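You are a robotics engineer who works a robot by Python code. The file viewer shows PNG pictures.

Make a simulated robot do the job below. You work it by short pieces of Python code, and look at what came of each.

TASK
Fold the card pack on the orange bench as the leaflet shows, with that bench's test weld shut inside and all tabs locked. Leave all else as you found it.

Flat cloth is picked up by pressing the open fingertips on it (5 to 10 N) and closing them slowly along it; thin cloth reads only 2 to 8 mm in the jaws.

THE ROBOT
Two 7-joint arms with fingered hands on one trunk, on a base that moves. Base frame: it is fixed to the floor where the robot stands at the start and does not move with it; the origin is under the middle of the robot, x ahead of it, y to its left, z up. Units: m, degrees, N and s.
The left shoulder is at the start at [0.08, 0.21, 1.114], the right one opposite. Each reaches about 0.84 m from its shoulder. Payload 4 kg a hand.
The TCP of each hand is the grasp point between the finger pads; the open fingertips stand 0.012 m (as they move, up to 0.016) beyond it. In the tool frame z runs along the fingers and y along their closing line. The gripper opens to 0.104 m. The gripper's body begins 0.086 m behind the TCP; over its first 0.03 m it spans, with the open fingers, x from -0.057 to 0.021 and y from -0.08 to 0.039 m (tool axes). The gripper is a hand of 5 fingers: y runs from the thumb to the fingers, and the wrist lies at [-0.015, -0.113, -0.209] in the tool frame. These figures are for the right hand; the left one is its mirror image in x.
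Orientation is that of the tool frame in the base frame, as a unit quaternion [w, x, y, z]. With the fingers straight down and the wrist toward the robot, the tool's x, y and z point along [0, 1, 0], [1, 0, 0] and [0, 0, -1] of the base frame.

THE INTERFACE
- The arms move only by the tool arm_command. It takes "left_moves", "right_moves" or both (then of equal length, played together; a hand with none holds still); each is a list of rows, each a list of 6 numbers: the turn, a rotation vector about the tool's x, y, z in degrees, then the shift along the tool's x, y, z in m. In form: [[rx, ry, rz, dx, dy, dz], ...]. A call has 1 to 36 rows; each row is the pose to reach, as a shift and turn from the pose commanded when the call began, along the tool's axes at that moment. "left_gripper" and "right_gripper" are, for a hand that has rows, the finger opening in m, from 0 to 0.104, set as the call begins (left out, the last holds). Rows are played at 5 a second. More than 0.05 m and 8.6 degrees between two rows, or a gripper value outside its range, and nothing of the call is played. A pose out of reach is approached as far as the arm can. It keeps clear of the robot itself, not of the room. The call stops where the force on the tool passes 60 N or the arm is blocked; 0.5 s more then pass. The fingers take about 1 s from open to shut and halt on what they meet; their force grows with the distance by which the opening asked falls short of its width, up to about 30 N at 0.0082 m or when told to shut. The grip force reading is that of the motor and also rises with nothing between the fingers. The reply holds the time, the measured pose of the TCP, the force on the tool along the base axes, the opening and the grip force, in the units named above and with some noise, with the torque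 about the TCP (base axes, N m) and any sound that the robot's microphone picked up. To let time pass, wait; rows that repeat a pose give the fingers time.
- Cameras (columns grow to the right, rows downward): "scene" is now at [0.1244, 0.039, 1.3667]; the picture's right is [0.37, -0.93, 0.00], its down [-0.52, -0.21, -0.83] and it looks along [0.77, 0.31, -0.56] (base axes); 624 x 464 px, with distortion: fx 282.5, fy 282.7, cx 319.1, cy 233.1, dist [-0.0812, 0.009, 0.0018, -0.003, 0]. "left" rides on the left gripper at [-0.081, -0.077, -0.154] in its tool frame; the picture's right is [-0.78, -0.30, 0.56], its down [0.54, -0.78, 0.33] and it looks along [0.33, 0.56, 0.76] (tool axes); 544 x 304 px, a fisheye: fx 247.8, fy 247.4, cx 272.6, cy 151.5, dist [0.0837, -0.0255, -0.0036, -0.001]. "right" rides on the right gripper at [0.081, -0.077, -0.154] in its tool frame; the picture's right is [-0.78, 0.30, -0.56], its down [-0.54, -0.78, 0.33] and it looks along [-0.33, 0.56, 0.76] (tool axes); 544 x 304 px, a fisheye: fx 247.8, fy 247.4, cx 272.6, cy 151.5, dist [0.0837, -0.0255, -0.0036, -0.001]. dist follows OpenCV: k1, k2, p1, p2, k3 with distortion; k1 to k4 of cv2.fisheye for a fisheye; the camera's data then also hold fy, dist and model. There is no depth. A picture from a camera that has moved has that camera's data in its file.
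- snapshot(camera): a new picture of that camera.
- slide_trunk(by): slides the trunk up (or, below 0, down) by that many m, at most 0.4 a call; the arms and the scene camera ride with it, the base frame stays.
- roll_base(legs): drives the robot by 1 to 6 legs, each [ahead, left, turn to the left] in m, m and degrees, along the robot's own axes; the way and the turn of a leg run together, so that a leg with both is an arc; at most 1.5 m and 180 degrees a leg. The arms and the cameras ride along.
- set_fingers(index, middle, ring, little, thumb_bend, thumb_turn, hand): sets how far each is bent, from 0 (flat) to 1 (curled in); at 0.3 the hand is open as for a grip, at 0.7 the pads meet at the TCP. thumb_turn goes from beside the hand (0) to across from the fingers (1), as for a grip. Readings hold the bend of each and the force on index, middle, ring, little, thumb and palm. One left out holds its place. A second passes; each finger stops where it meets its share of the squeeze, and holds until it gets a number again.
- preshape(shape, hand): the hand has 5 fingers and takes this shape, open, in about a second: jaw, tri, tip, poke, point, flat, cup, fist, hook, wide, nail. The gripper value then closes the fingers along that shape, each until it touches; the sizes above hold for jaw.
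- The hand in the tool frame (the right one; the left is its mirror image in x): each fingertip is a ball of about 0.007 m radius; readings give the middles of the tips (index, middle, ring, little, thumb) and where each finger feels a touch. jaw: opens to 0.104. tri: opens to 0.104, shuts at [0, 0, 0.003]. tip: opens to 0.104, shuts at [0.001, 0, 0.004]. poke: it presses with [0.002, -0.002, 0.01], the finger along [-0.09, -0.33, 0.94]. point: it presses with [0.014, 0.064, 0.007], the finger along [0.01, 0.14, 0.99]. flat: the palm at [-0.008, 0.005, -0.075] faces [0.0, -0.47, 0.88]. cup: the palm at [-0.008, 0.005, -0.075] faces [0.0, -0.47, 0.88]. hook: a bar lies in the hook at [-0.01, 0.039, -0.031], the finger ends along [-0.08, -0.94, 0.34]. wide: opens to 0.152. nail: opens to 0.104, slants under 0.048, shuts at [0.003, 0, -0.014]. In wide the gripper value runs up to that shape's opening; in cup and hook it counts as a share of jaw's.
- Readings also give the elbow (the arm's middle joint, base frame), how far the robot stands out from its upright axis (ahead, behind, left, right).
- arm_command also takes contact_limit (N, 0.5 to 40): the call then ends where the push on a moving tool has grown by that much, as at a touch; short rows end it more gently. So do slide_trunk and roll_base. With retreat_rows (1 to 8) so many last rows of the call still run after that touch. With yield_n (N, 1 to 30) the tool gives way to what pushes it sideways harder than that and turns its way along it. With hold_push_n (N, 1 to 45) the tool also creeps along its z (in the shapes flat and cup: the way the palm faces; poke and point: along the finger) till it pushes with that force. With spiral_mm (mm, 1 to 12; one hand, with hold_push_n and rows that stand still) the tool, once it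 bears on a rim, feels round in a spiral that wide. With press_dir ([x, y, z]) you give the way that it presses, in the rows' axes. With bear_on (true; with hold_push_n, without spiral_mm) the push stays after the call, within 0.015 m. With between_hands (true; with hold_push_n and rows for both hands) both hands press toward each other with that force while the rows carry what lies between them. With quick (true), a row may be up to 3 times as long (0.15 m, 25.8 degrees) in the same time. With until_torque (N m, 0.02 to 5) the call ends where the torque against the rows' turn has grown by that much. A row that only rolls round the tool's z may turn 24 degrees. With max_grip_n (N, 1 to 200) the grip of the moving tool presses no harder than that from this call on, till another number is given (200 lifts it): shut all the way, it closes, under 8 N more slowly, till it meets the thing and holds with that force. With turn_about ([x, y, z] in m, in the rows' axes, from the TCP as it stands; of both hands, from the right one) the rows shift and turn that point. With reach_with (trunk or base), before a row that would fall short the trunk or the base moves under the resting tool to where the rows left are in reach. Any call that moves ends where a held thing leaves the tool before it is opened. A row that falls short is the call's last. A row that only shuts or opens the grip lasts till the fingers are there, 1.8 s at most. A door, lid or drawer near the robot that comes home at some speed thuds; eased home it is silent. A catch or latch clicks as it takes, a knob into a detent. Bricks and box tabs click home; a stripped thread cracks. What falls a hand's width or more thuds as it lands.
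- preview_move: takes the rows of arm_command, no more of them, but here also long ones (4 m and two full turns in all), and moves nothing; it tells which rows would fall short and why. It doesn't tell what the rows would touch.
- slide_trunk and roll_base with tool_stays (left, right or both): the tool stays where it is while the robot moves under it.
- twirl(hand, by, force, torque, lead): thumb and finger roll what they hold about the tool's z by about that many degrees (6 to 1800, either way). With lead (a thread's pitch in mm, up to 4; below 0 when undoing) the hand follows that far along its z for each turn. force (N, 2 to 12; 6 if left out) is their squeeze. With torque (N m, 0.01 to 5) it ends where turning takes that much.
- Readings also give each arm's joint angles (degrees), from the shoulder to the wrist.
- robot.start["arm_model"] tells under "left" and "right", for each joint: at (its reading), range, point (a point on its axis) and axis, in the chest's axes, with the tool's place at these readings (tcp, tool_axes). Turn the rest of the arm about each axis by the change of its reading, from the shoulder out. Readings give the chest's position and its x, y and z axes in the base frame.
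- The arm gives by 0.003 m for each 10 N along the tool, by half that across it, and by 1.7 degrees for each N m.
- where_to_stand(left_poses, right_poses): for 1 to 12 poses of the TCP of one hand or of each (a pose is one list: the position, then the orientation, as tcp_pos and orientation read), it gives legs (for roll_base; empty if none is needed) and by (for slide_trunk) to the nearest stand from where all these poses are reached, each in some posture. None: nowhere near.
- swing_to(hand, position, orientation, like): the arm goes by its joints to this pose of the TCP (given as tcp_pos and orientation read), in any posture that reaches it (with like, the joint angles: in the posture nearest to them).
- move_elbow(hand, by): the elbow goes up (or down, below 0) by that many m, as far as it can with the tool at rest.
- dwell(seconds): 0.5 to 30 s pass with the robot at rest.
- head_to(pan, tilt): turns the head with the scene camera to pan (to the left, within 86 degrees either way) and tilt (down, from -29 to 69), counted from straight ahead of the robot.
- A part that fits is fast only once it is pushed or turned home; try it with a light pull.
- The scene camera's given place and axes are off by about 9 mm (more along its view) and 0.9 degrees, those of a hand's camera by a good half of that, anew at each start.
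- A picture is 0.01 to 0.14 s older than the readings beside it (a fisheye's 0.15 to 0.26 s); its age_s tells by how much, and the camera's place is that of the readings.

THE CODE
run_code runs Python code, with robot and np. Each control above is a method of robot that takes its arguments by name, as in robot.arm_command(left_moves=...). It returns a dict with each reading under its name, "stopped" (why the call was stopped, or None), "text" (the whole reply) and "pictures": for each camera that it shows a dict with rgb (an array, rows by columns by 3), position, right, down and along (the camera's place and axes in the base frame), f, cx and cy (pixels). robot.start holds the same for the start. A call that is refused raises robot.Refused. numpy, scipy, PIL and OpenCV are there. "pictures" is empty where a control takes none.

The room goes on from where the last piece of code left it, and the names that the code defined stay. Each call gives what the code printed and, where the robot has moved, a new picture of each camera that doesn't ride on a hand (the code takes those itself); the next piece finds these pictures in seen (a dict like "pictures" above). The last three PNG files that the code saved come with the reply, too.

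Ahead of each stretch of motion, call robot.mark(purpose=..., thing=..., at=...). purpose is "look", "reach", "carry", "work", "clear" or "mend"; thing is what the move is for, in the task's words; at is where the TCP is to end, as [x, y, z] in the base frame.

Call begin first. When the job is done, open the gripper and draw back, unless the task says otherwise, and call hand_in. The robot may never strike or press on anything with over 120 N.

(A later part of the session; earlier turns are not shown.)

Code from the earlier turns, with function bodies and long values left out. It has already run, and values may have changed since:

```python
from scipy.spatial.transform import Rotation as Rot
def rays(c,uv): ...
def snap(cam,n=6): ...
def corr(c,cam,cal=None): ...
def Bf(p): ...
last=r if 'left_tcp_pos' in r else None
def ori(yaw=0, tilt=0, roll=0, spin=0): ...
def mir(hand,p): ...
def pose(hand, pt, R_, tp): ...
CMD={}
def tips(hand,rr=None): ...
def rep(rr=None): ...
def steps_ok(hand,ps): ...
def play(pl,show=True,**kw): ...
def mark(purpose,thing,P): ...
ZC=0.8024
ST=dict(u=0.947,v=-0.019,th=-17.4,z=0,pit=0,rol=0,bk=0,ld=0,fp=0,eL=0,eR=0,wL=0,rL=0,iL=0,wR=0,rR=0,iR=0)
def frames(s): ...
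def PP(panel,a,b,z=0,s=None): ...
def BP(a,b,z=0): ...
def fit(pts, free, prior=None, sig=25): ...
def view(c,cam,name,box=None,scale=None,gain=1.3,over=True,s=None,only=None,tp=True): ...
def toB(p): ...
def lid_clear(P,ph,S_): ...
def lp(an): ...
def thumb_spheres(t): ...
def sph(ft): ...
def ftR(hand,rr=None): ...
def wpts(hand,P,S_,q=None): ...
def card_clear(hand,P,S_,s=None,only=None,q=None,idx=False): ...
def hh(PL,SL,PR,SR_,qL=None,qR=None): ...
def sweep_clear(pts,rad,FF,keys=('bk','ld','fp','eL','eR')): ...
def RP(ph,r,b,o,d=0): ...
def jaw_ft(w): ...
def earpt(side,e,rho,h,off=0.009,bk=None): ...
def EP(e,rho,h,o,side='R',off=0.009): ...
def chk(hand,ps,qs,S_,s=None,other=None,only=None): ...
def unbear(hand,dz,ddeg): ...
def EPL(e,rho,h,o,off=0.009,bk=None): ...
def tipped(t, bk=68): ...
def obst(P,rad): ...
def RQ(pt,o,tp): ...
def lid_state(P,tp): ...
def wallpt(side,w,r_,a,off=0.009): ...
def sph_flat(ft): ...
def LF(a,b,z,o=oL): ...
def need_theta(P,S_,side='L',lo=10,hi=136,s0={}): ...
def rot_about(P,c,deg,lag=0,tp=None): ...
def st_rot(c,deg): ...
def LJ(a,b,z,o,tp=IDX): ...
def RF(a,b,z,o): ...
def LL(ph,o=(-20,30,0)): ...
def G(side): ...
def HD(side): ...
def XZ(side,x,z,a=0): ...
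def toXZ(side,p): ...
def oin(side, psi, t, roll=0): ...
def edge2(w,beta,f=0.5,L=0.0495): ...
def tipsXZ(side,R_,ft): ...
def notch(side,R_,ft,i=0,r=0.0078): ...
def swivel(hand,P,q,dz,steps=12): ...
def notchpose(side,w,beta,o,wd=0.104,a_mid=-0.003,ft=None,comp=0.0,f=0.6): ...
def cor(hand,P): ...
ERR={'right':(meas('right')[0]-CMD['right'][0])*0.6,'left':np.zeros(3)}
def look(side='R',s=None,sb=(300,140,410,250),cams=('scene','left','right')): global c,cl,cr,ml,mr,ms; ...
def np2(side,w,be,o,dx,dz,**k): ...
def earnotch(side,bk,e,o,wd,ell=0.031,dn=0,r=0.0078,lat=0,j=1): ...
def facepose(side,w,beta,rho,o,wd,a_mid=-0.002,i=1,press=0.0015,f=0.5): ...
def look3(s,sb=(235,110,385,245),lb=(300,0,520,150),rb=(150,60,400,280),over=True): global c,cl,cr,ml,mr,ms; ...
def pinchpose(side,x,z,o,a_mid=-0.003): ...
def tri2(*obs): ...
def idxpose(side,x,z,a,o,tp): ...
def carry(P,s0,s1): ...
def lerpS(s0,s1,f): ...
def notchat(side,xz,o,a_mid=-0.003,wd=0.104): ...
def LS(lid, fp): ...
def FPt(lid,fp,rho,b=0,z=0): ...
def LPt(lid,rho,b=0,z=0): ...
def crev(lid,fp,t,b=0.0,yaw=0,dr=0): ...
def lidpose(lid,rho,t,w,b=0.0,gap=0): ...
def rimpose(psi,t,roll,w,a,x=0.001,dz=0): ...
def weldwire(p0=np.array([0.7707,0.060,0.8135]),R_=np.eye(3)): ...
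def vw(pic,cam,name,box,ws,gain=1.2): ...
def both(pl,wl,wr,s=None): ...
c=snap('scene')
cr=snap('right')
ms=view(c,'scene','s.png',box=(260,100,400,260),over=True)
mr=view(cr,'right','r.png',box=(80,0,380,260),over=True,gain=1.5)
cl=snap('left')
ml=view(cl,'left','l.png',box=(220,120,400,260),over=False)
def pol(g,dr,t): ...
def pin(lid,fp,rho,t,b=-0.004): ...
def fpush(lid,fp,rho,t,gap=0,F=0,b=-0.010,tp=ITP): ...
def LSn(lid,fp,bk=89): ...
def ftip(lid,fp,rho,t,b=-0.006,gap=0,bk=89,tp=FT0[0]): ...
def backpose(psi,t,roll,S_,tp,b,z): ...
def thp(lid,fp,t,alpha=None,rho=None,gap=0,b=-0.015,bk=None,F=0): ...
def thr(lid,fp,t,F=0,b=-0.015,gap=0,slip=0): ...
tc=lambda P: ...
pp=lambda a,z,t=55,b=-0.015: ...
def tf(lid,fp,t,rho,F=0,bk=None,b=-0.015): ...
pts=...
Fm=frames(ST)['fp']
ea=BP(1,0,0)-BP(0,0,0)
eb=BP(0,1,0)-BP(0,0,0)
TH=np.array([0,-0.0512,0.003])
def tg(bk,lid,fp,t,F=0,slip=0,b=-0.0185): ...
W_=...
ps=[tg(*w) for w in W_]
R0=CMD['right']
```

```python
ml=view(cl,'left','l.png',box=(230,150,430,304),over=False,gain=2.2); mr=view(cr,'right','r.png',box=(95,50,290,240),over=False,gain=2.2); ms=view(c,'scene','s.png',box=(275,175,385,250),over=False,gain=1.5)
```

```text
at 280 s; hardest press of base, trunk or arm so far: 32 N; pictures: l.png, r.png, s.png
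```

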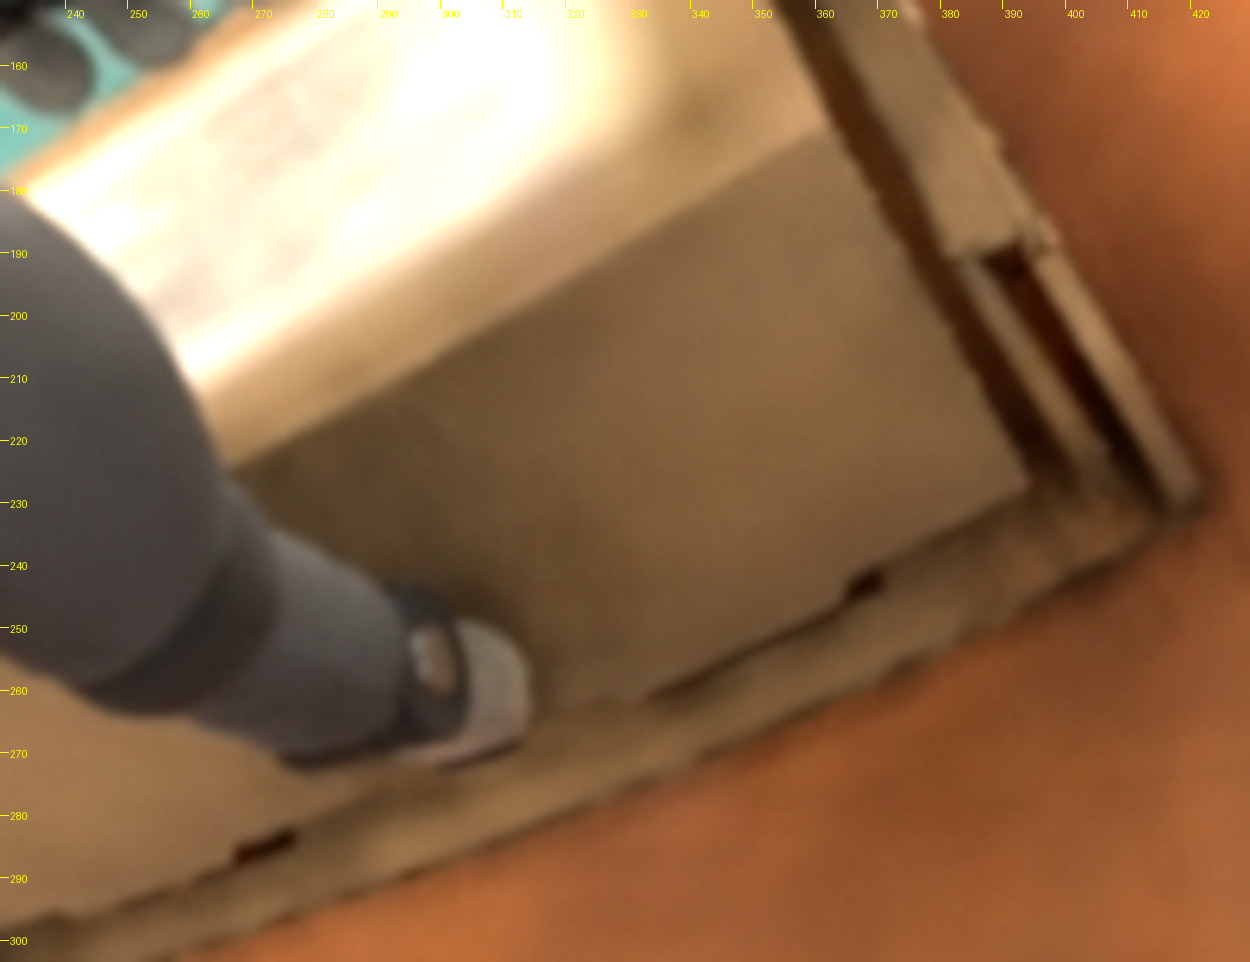

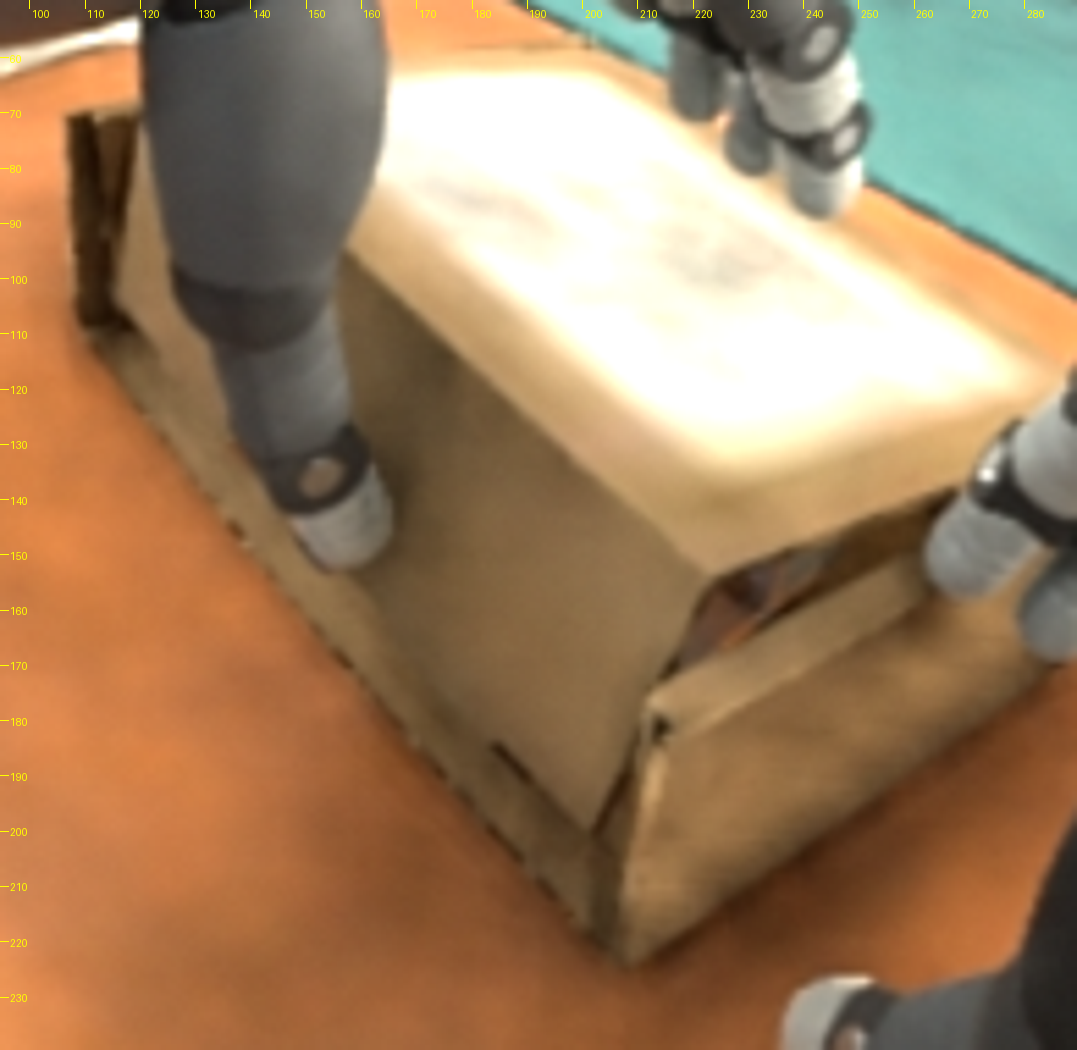

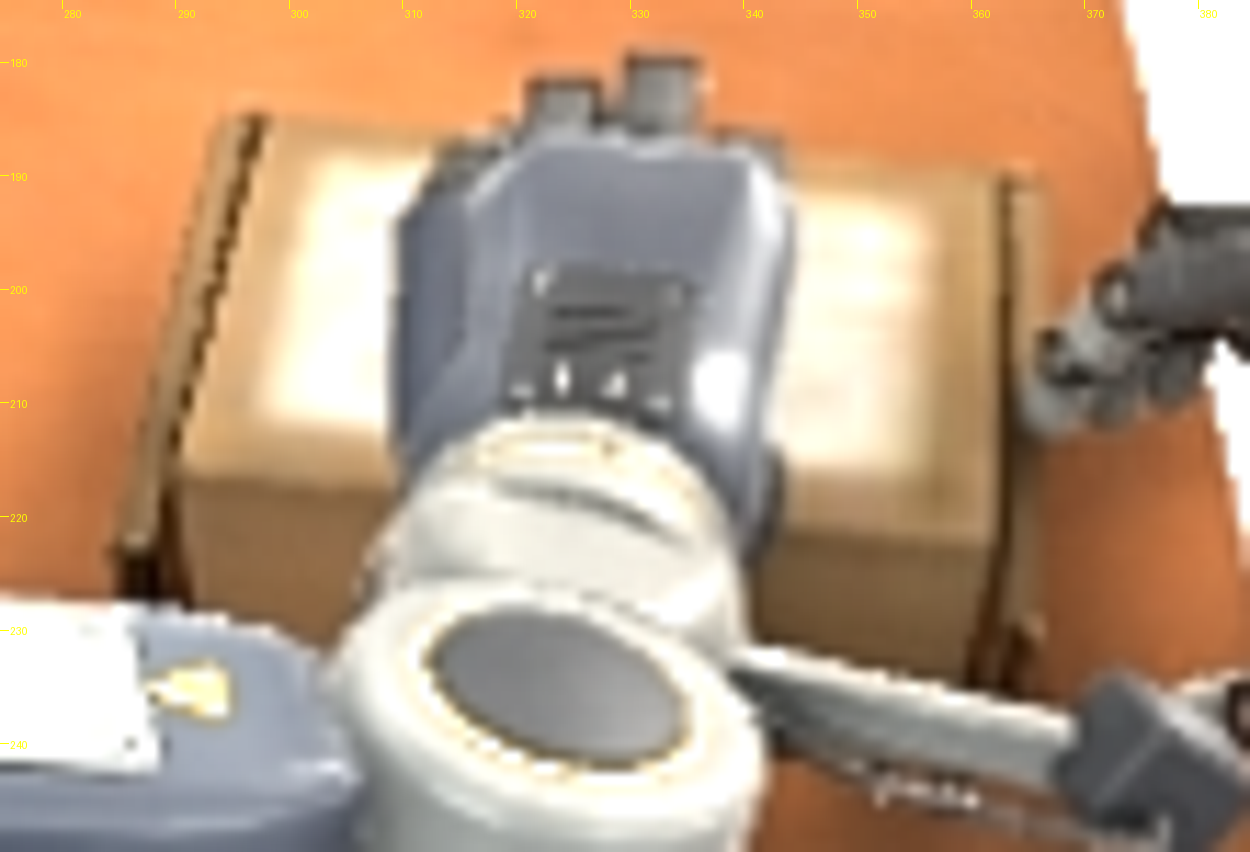

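```python
def T(*o):
    x,e=tri2(*o); return toB(x).round(4),e
print('flap bottom R',T((cl,'left',ml(1028,490)),(cr,'right',mr(593,832))))
print('crease R',T((cl,'left',ml(824,130)),(cr,'right',mr(711,575)),(c,'scene',ms(993,545))),T((cl,'left',ml(824,130)),(cr,'right',mr(711,575))),T((cl,'left',ml(824,130)),(c,'scene',ms(993,545))))
print('floor corner R',T((cl,'left',ml(1190,515)),(cr,'right',mr(627,968))))
print('rim front inner R',T((cl,'left',ml(946,256)),(cr,'right',mr(648,705))))
for nm,px in(('slot R right end',(881,576)),('slot L right end',(294,838)),('floor edge',(700,745))):
    cc=corr(cl,'left'); d=rays(cc,np.array([ml(*px)],float))[0]; p=cc['position']+d*(ZC-cc['position'][2])/d[2]; print(nm,toB(Bf(p)).round(4))
print('cams',toB(Bf(cl['position'])).round(3),toB(Bf(cr['position'])).round(3))
```

```text
flap bottom R (array([-0.0657, -0.0836,  0.0199]), [0.8, 0.8])
crease R (array([-0.0562, -0.0863,  0.069 ]), [0.8, 0.9, 0.2]) (array([-0.0557, -0.086 ,  0.0685]), [0.8, 0.8]) (array([-0.0553, -0.0863,  0.0675]), [0.3, 0.3])
floor corner R (array([-0.0674, -0.0971,  0.002 ]), [0.3, 0.3])
rim front inner R (array([-0.0663, -0.0899,  0.0559]), [0.6, 0.6])
slot R right end [-0.0541 -0.0615  0.    ]
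slot L right end [-0.0551  0.0283  0.    ]
floor edge [-0.0652 -0.0339  0.    ]
cams [-0.163 -0.099  0.159] [-0.163 -0.166  0.187]
at 280 s; hardest press of base, trunk or arm so far: 32 N; pictures: none, as the robot has not moved
```

```python
L0=CMD['left']; mv=lambda da,dz,dt=0: (lambda R_:(L0[0]+L0[1]@mir('left',TH)+ea*da+np.array([0,0,dz])-R_@mir('left',TH),R_))(Rot.from_rotvec(-eb*np.radians(dt)).as_matrix()@L0[1])
ps=[mv(0.0012,-0.004),mv(0.0025,-0.009),mv(0.0035,-0.013),mv(0.004,-0.0155)]
rr=play({'left':ps})
print([toB(p).round(4) for p in tips('left')],toXZ('R',tips('right')[0]).round(4))
c=snap('scene'); cl=snap('left'); cr=snap('right')
ml=view(cl,'left','l.png',box=(230,130,430,304),over=False,gain=2.2); mr=view(cr,'right','r.png',box=(95,50,290,240),over=False,gain=2.0); ms=view(c,'scene','s.png',box=(275,175,385,250),over=False,gain=1.5)
```

```text
t 281.1 stopped: None
  > left_touch: [-, -, -, -, [-0.0004, -0.0435, 0.0059]]
  > right_touch: [[0.0033, 0.0387, 0.0112], -, -, -, -]
  > left joints allow a turn about the tool's z of: [360.0, -130.0]
  > hardest press of base, trunk or arm so far: 32 N
  > stops so far: 1
left [ 0.9132 -0.0496  0.848 ] err [-1.5  0.4  1.7] 0.7deg F [-4.1  0.8  2.5] ff [0.1, 0.0, 0.1, 0.1, 4.8, 0.0] q [8, 66, -109, 85, -4, -68, 103] elb [0.71 0.29 1.07]
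right [ 0.8734 -0.1481  0.8516] err [ 1.2 -3.3 18.2] 3.9deg F [ 3.2 -0.3 23.1] ff [21.7, 0.1, 0.0, 0.0, 0.0, 0.0] q [79, 43, -96, 96, 70, -35, -8] elb [ 0.46 -0.4   0.97]
[array([ 0.0293, -0.023 ,  0.0658]), array([ 0.0283, -0.0064,  0.0654]), array([0.0267, 0.0101, 0.0689]), array([0.0207, 0.0253, 0.0831]), array([-0.0594, -0.0183,  0.0189])] [ 0.0016  0.0608 -0.0106]
at 281 s; hardest press of base, trunk or arm so far: 32 N; pictures: scene, l.png, r.png, s.png
```

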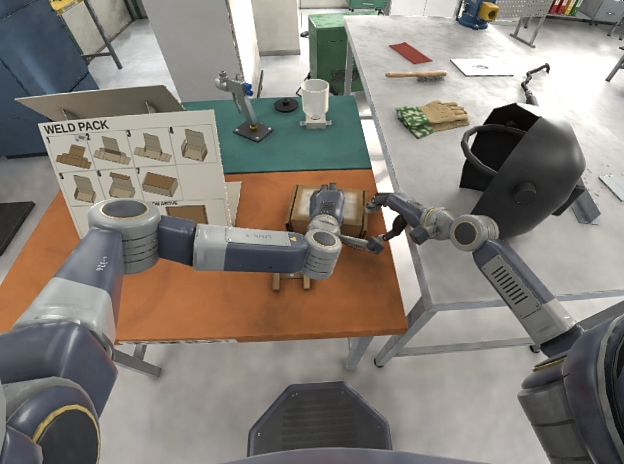

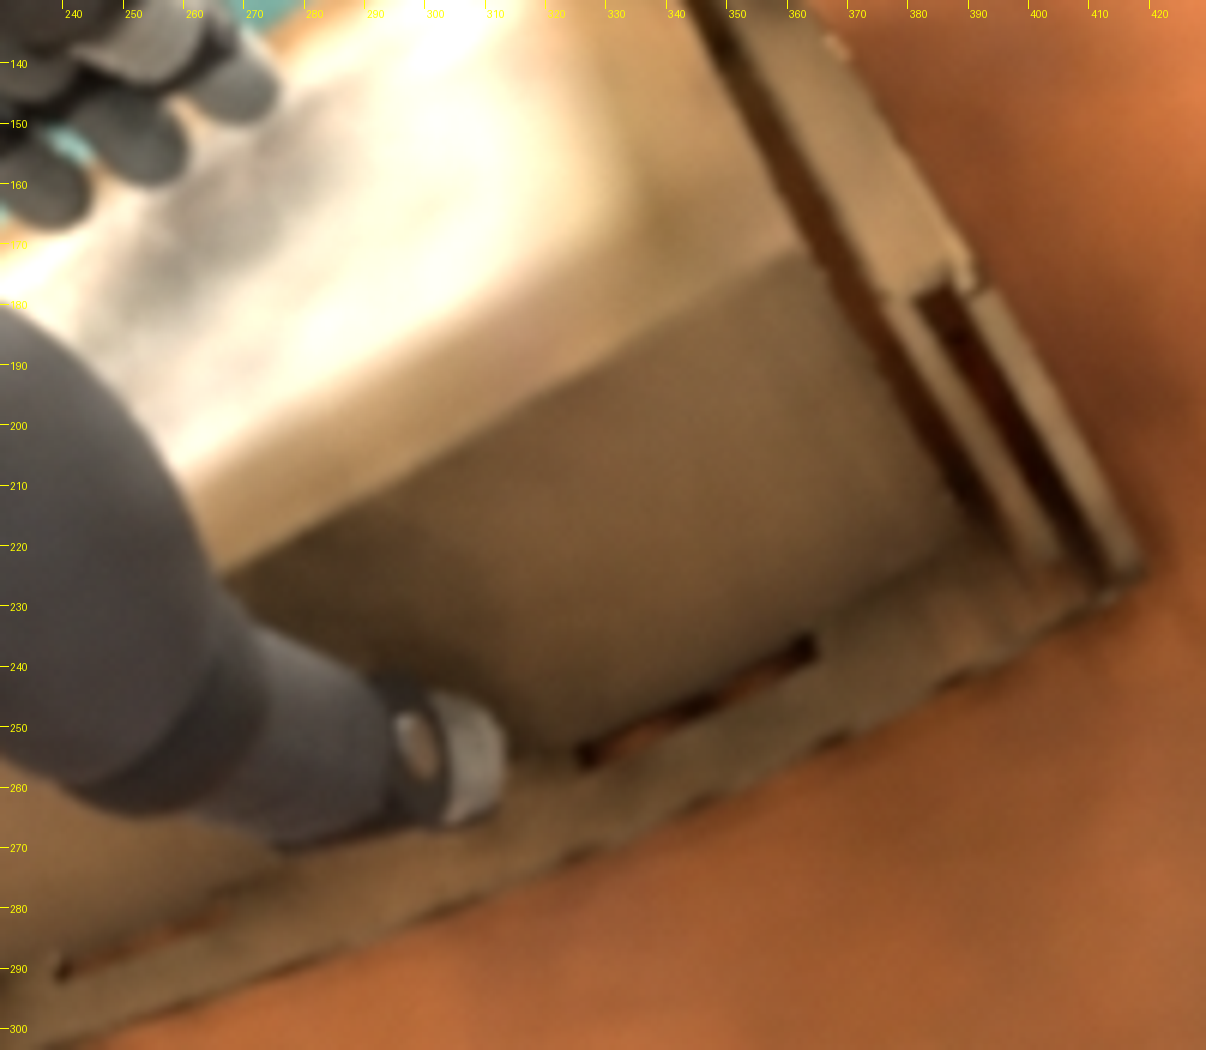

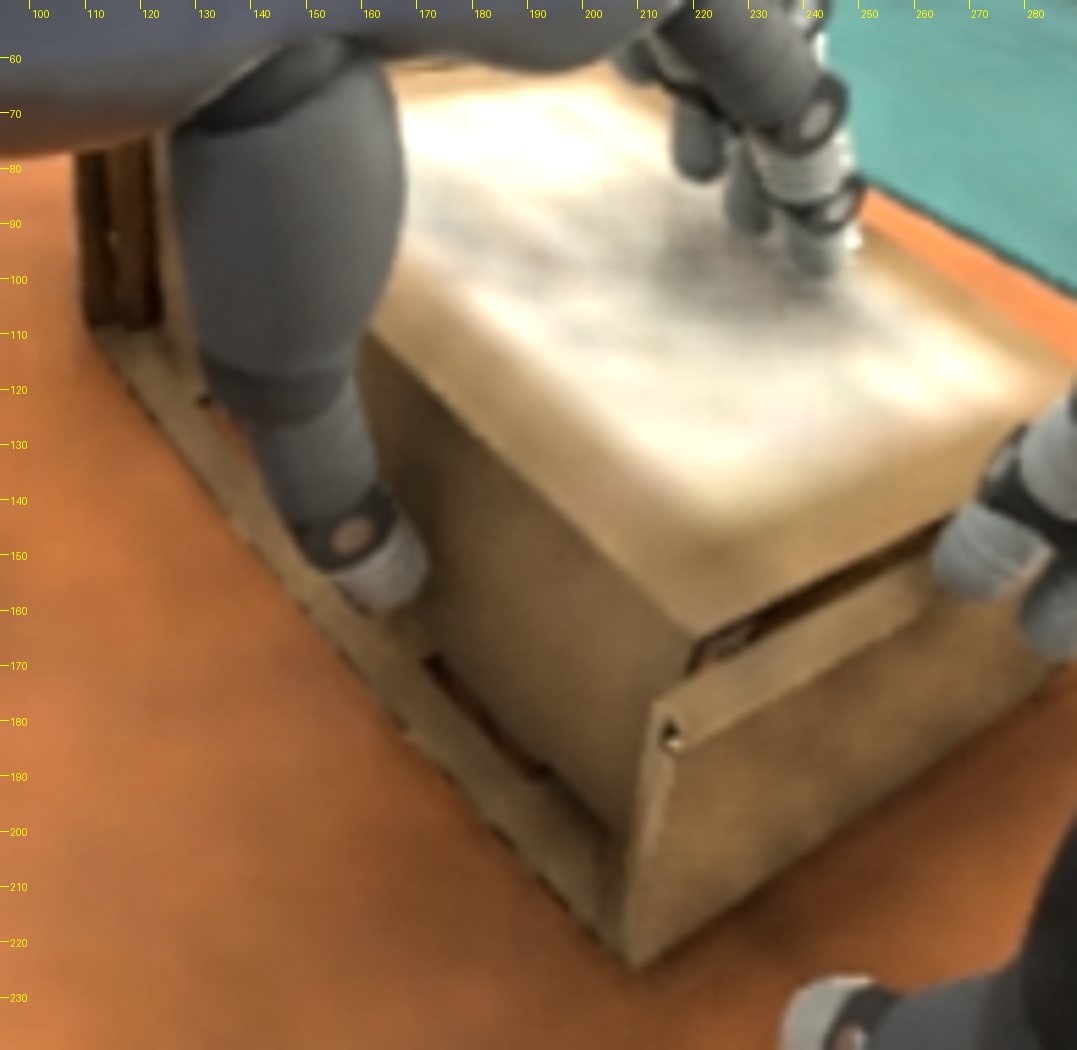

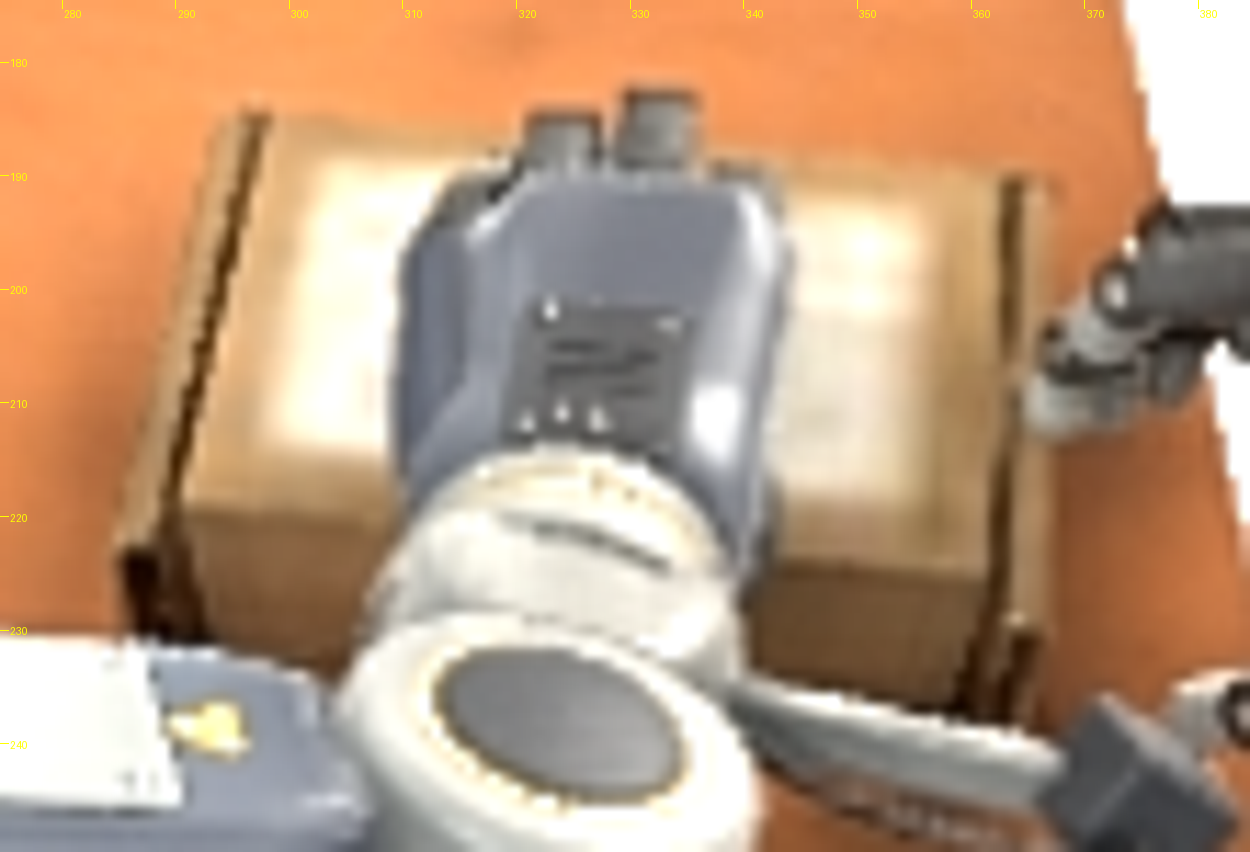

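```python
import inspect
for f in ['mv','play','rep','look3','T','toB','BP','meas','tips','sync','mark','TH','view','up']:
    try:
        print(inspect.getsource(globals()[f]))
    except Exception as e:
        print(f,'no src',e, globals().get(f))
print(ST)
print(CMD)
look3(4,(275,175,385,250),(230,130,430,304),(95,50,290,240))
```

```text
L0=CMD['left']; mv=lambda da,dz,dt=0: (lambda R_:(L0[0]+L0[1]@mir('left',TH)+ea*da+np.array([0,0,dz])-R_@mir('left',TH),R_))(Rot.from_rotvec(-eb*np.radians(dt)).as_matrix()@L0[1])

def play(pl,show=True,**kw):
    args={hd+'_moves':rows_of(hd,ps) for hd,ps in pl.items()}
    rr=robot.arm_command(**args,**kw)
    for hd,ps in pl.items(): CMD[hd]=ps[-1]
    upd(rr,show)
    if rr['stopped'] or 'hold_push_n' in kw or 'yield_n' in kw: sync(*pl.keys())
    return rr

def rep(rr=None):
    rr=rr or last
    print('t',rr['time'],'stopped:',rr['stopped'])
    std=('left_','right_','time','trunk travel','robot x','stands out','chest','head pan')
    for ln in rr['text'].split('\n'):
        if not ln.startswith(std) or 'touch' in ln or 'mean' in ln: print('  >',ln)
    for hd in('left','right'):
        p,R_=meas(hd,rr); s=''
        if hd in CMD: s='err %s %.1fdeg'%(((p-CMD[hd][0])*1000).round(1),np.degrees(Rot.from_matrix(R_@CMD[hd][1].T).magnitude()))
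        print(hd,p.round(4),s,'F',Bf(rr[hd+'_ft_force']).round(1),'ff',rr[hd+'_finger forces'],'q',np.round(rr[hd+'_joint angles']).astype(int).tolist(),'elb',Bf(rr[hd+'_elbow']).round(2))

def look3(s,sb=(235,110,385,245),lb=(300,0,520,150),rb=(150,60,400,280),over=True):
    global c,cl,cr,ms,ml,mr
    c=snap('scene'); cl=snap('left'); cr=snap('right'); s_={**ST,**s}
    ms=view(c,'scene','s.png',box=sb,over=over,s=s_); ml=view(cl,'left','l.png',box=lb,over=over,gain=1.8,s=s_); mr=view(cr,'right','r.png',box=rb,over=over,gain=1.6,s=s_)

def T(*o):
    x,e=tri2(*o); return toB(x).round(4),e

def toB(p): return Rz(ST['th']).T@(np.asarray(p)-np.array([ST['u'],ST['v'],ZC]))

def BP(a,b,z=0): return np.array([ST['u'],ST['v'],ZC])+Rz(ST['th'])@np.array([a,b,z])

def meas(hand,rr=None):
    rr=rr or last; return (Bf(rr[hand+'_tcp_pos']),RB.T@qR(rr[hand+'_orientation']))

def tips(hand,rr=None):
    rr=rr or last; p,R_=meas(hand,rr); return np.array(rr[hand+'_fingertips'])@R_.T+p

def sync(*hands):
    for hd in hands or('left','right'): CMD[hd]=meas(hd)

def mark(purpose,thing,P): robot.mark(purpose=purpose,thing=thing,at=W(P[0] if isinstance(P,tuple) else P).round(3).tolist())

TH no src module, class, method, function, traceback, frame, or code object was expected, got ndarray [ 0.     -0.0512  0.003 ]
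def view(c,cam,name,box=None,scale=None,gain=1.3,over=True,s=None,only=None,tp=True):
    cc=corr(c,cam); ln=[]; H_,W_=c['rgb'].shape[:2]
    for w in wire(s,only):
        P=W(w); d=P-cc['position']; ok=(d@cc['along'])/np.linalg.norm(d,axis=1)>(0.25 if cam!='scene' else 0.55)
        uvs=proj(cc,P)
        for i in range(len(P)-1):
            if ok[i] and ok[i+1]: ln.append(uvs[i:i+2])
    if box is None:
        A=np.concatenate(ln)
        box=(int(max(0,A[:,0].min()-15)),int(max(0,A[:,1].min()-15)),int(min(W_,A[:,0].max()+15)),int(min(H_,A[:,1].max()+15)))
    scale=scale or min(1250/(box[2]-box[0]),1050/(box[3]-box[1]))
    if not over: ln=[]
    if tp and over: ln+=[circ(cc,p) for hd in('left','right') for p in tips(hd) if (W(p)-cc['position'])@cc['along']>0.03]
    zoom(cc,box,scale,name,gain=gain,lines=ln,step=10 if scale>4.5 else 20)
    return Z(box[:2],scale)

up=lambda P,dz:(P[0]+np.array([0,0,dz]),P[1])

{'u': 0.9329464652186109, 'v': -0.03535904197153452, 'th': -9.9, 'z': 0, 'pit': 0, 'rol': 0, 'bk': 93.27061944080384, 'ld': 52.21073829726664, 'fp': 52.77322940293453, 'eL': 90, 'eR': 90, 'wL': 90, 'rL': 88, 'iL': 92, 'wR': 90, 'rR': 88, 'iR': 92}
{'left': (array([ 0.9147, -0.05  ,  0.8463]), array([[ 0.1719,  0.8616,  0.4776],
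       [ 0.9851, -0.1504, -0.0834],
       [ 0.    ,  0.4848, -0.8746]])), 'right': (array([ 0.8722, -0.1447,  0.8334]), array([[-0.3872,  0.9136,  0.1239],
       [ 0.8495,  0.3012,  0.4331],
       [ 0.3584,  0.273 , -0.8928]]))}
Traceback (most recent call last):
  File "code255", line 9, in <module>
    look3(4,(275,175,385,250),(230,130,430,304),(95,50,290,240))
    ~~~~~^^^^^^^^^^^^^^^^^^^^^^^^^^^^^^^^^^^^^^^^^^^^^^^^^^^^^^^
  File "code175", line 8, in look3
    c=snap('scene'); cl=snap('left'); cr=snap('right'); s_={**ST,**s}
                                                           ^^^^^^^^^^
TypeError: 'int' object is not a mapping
at 281 s; hardest press of base, trunk or arm so far: 32 N; pictures: none, as the robot has not moved
```

```python
look3({},(275,175,385,250),(230,130,430,304),(95,50,290,240),over=False)
rep()
for hd in ('left','right'):
    print(hd,[toB(p).round(4).tolist() for p in tips(hd)])
print(last['text'])
```

```text
t 281.1 stopped: None
  > left_touch: [-, -, -, -, [-0.0004, -0.0435, 0.0059]]
  > right_touch: [[0.0033, 0.0387, 0.0112], -, -, -, -]
  > left joints allow a turn about the tool's z of: [360.0, -130.0]
  > hardest press of base, trunk or arm so far: 32 N
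  > stops so far: 1
left [ 0.9132 -0.0496  0.848 ] err [-1.5  0.4  1.7] 0.7deg F [-4.1  0.8  2.5] ff [0.1, 0.0, 0.1, 0.1, 4.8, 0.0] q [8, 66, -109, 85, -4, -68, 103] elb [0.71 0.29 1.07]
right [ 0.8734 -0.1481  0.8516] err [ 1.2 -3.3 18.2] 3.9deg F [ 3.2 -0.3 23.1] ff [21.7, 0.1, 0.0, 0.0, 0.0, 0.0] q [79, 43, -96, 96, 70, -35, -8] elb [ 0.46 -0.4   0.97]
left [[0.0293, -0.023, 0.0658], [0.0283, -0.0064, 0.0654], [0.0267, 0.0101, 0.0689], [0.0207, 0.0253, 0.0831], [-0.0594, -0.0183, 0.0189]]
right [[-0.0106, -0.1001, 0.0608], [-0.0014, -0.1123, 0.053], [0.007, -0.1264, 0.0519], [0.0155, -0.1421, 0.0582], [-0.0704, -0.1362, 0.0341]]
time: 281.1
left_tcp_pos: [0.8751, 0.2657, 0.848]
left_orientation: [0.16, 0.623, 0.743, 0.186]
left_ft_force: [-4.1, -0.6, 2.5]
left_torque: [-0.05, 0.16, 0.01]
left_grip_width: 0.0852
left_grasp_force: 0.0
left_shape: jaw
left_bend: [0.37, 0.37, 0.37, 0.37, 0.38, 0.98]
left_finger forces: [0.1, 0.0, 0.1, 0.1, 4.8, 0.0]
left_fingertips: [[-0.0056, 0.0503, 0.0043], [0.011, 0.0493, 0.0041], [0.0275, 0.0496, 0.0001], [0.0426, 0.051, -0.0153], [-0.0008, -0.05, 0.0033]]
left_touch: [-, -, -, -, [-0.0004, -0.0435, 0.0059]]
left_joint angles: [8.3, 65.8, -109.4, 84.7, -4.4, -68.4, 103.0]
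left_elbow: [0.5715, 0.5126, 1.07]
right_tcp_pos: [0.8714, 0.1596, 0.8516]
right_orientation: [-0.095, 0.402, 0.88, 0.234]
right_ft_force: [3.1, 0.8, 23.1]
right_torque: [0.68, -0.61, -0.08]
right_grip_width: 0.0603
right_grasp_force: 0.0
right_shape: jaw
right_bend: [0.47, 0.47, 0.47, 0.47, 0.46, 1.0]
right_finger forces: [21.7, 0.1, 0.0, 0.0, 0.0, 0.0]
right_fingertips: [[0.0051, 0.037, 0.003], [-0.0119, 0.0369, 0.005], [-0.0276, 0.0376, 0.0001], [-0.0419, 0.0401, -0.012], [-0.0003, -0.0376, 0.0027]]
right_touch: [[0.0033, 0.0387, 0.0112], -, -, -, -]
right_joint angles: [78.6, 43.3, -95.6, 96.4, 70.2, -34.8, -7.5]
right_elbow: [0.573, -0.2193, 0.973]
left joints allow a turn about the tool's z of: [360.0, -130.0]
trunk travel left (down, up): [-0.562, 0.278]
robot x, y, heading: [0.3336, 0.1367, 20.0]
stands out: [0.612, 0.27, 0.333, 0.491]
chest position: [0.3318, 0.1373, 1.1881]
chest axes: [[0.9394, 0.3428, 0.0005], [-0.3428, 0.9394, 0.0], [-0.0004, -0.0002, 1.0]]
head pan, tilt: [-3.1, 54.1]
hardest press of base, trunk or arm so far: 32 N
stops so far: 1
at 281 s; hardest press of base, trunk or arm so far: 32 N; pictures: s.png, l.png, r.png
```

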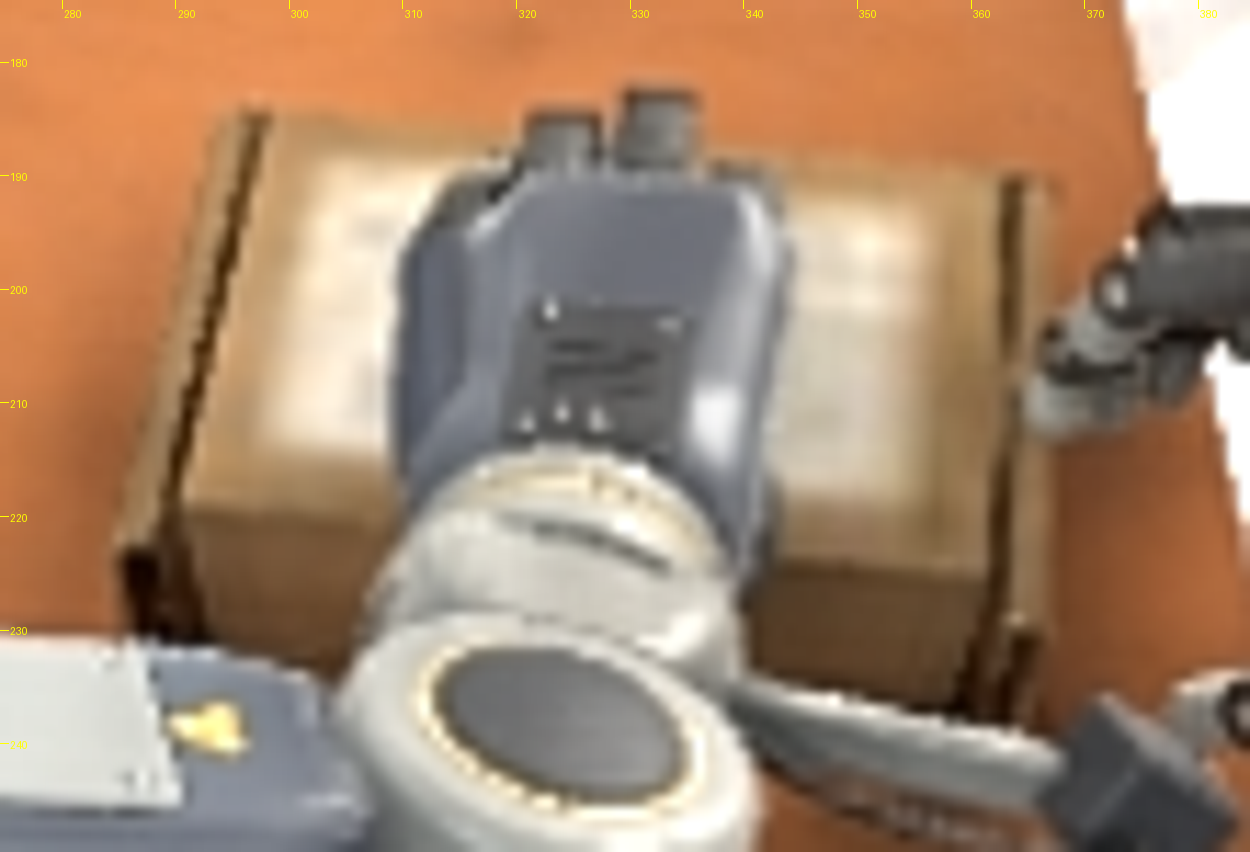

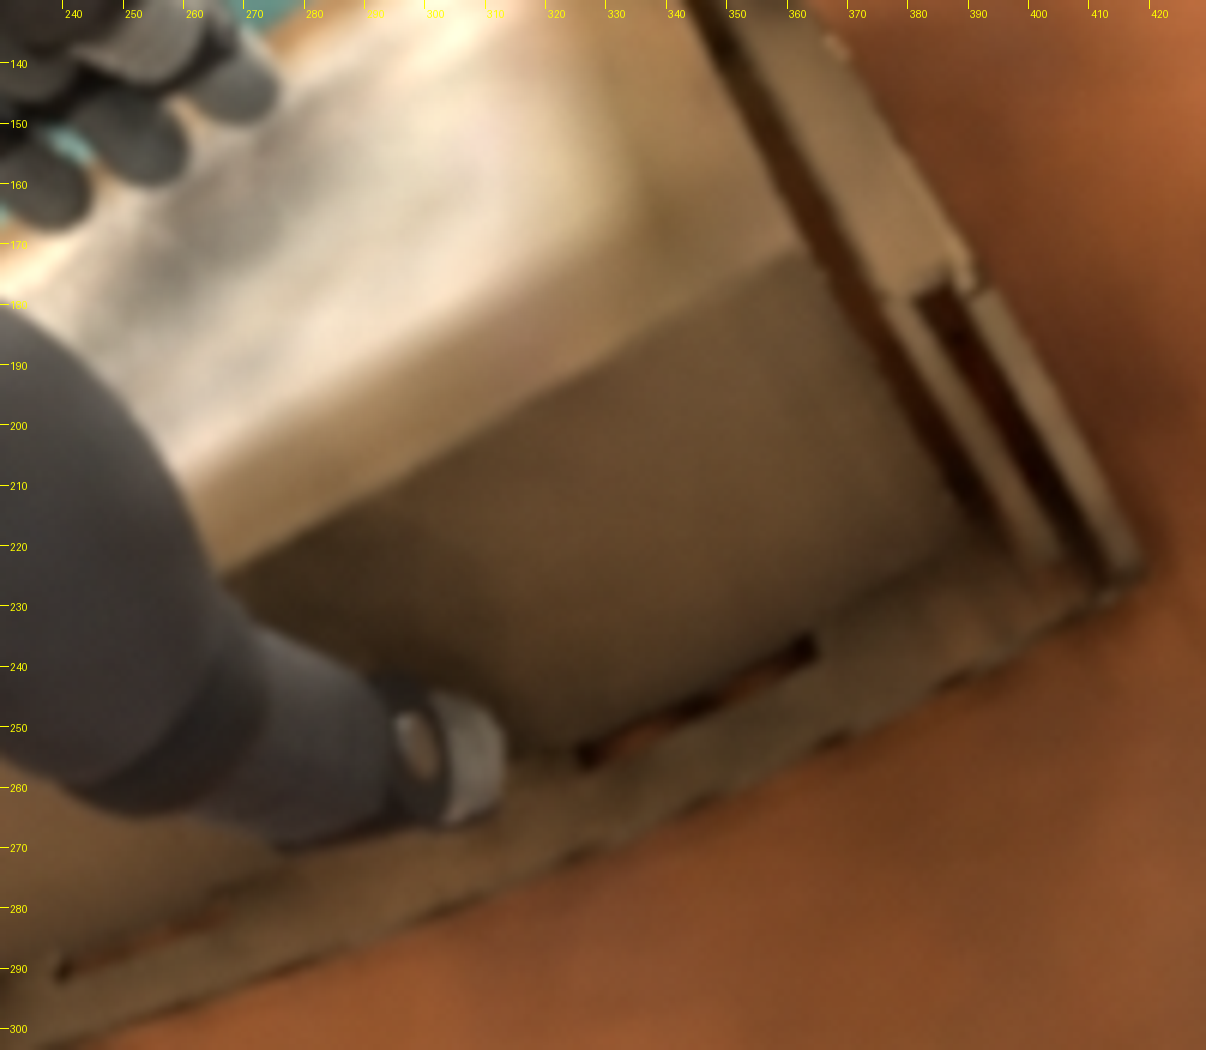

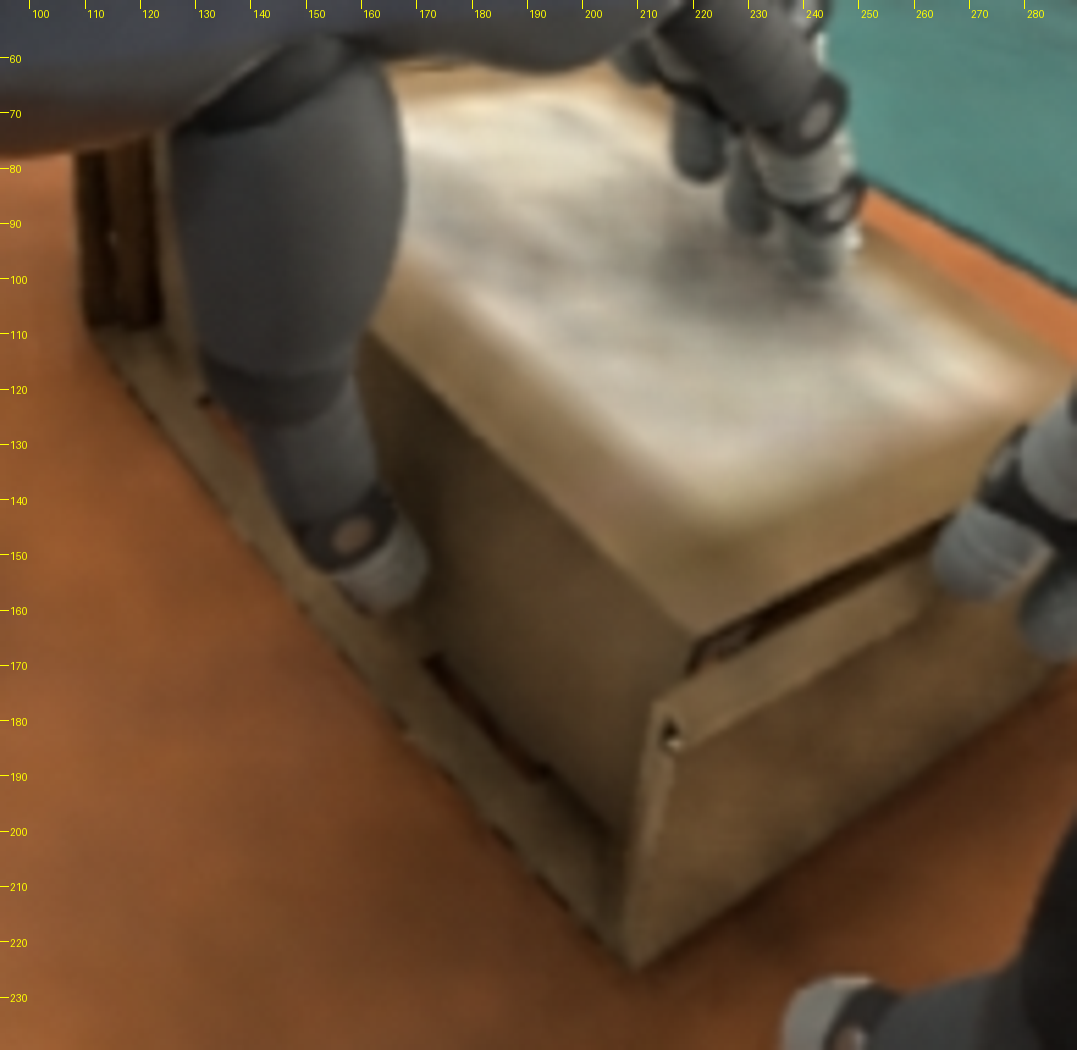

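```python
L0=CMD['left']
ps=[mv(-0.0005*i,-0.00025*i) for i in range(1,5)]+[mv(-0.002,-0.001)]
mark('work','front flap tabs into their slots',mv(-0.002,-0.008))
rr=play({'left':ps})
print([toB(p).round(4).tolist() for p in tips('left')])
look3({},(275,175,385,250),(230,130,430,304),(95,50,290,240),over=False)
```

```text
t 282.5 stopped: None
  > left_touch: [-, -, -, -, [0.0001, -0.0458, 0.0057]]
  > right_touch: [[0.0035, 0.04, 0.0109], -, -, -, -]
  > left joints allow a turn about the tool's z of: [360.0, -130.0]
  > hardest press of base, trunk or arm so far: 32 N
  > stops so far: 1
left [ 0.9109 -0.0488  0.8461] err [-1.9  0.9  0.8] 0.4deg F [-3.   0.2  0.3] ff [0.1, 0.1, 0.0, 0.0, 3.0, 0.0] q [9, 66, -110, 85, -5, -69, 103] elb [0.71 0.29 1.07]
right [ 0.8735 -0.1486  0.8514] err [ 1.3 -3.9 18. ] 3.9deg F [ 2.2 -0.7 23.3] ff [21.8, 0.1, 0.1, 0.0, 0.0, 0.0] q [79, 43, -96, 96, 70, -35, -8] elb [ 0.46 -0.4   0.97]
[[0.0267, -0.0226, 0.0641], [0.0258, -0.006, 0.0637], [0.0241, 0.0105, 0.0673], [0.018, 0.0257, 0.0815], [-0.0623, -0.0173, 0.0171]]
at 283 s; hardest press of base, trunk or arm so far: 32 N; pictures: scene, s.png, l.png, r.png
```

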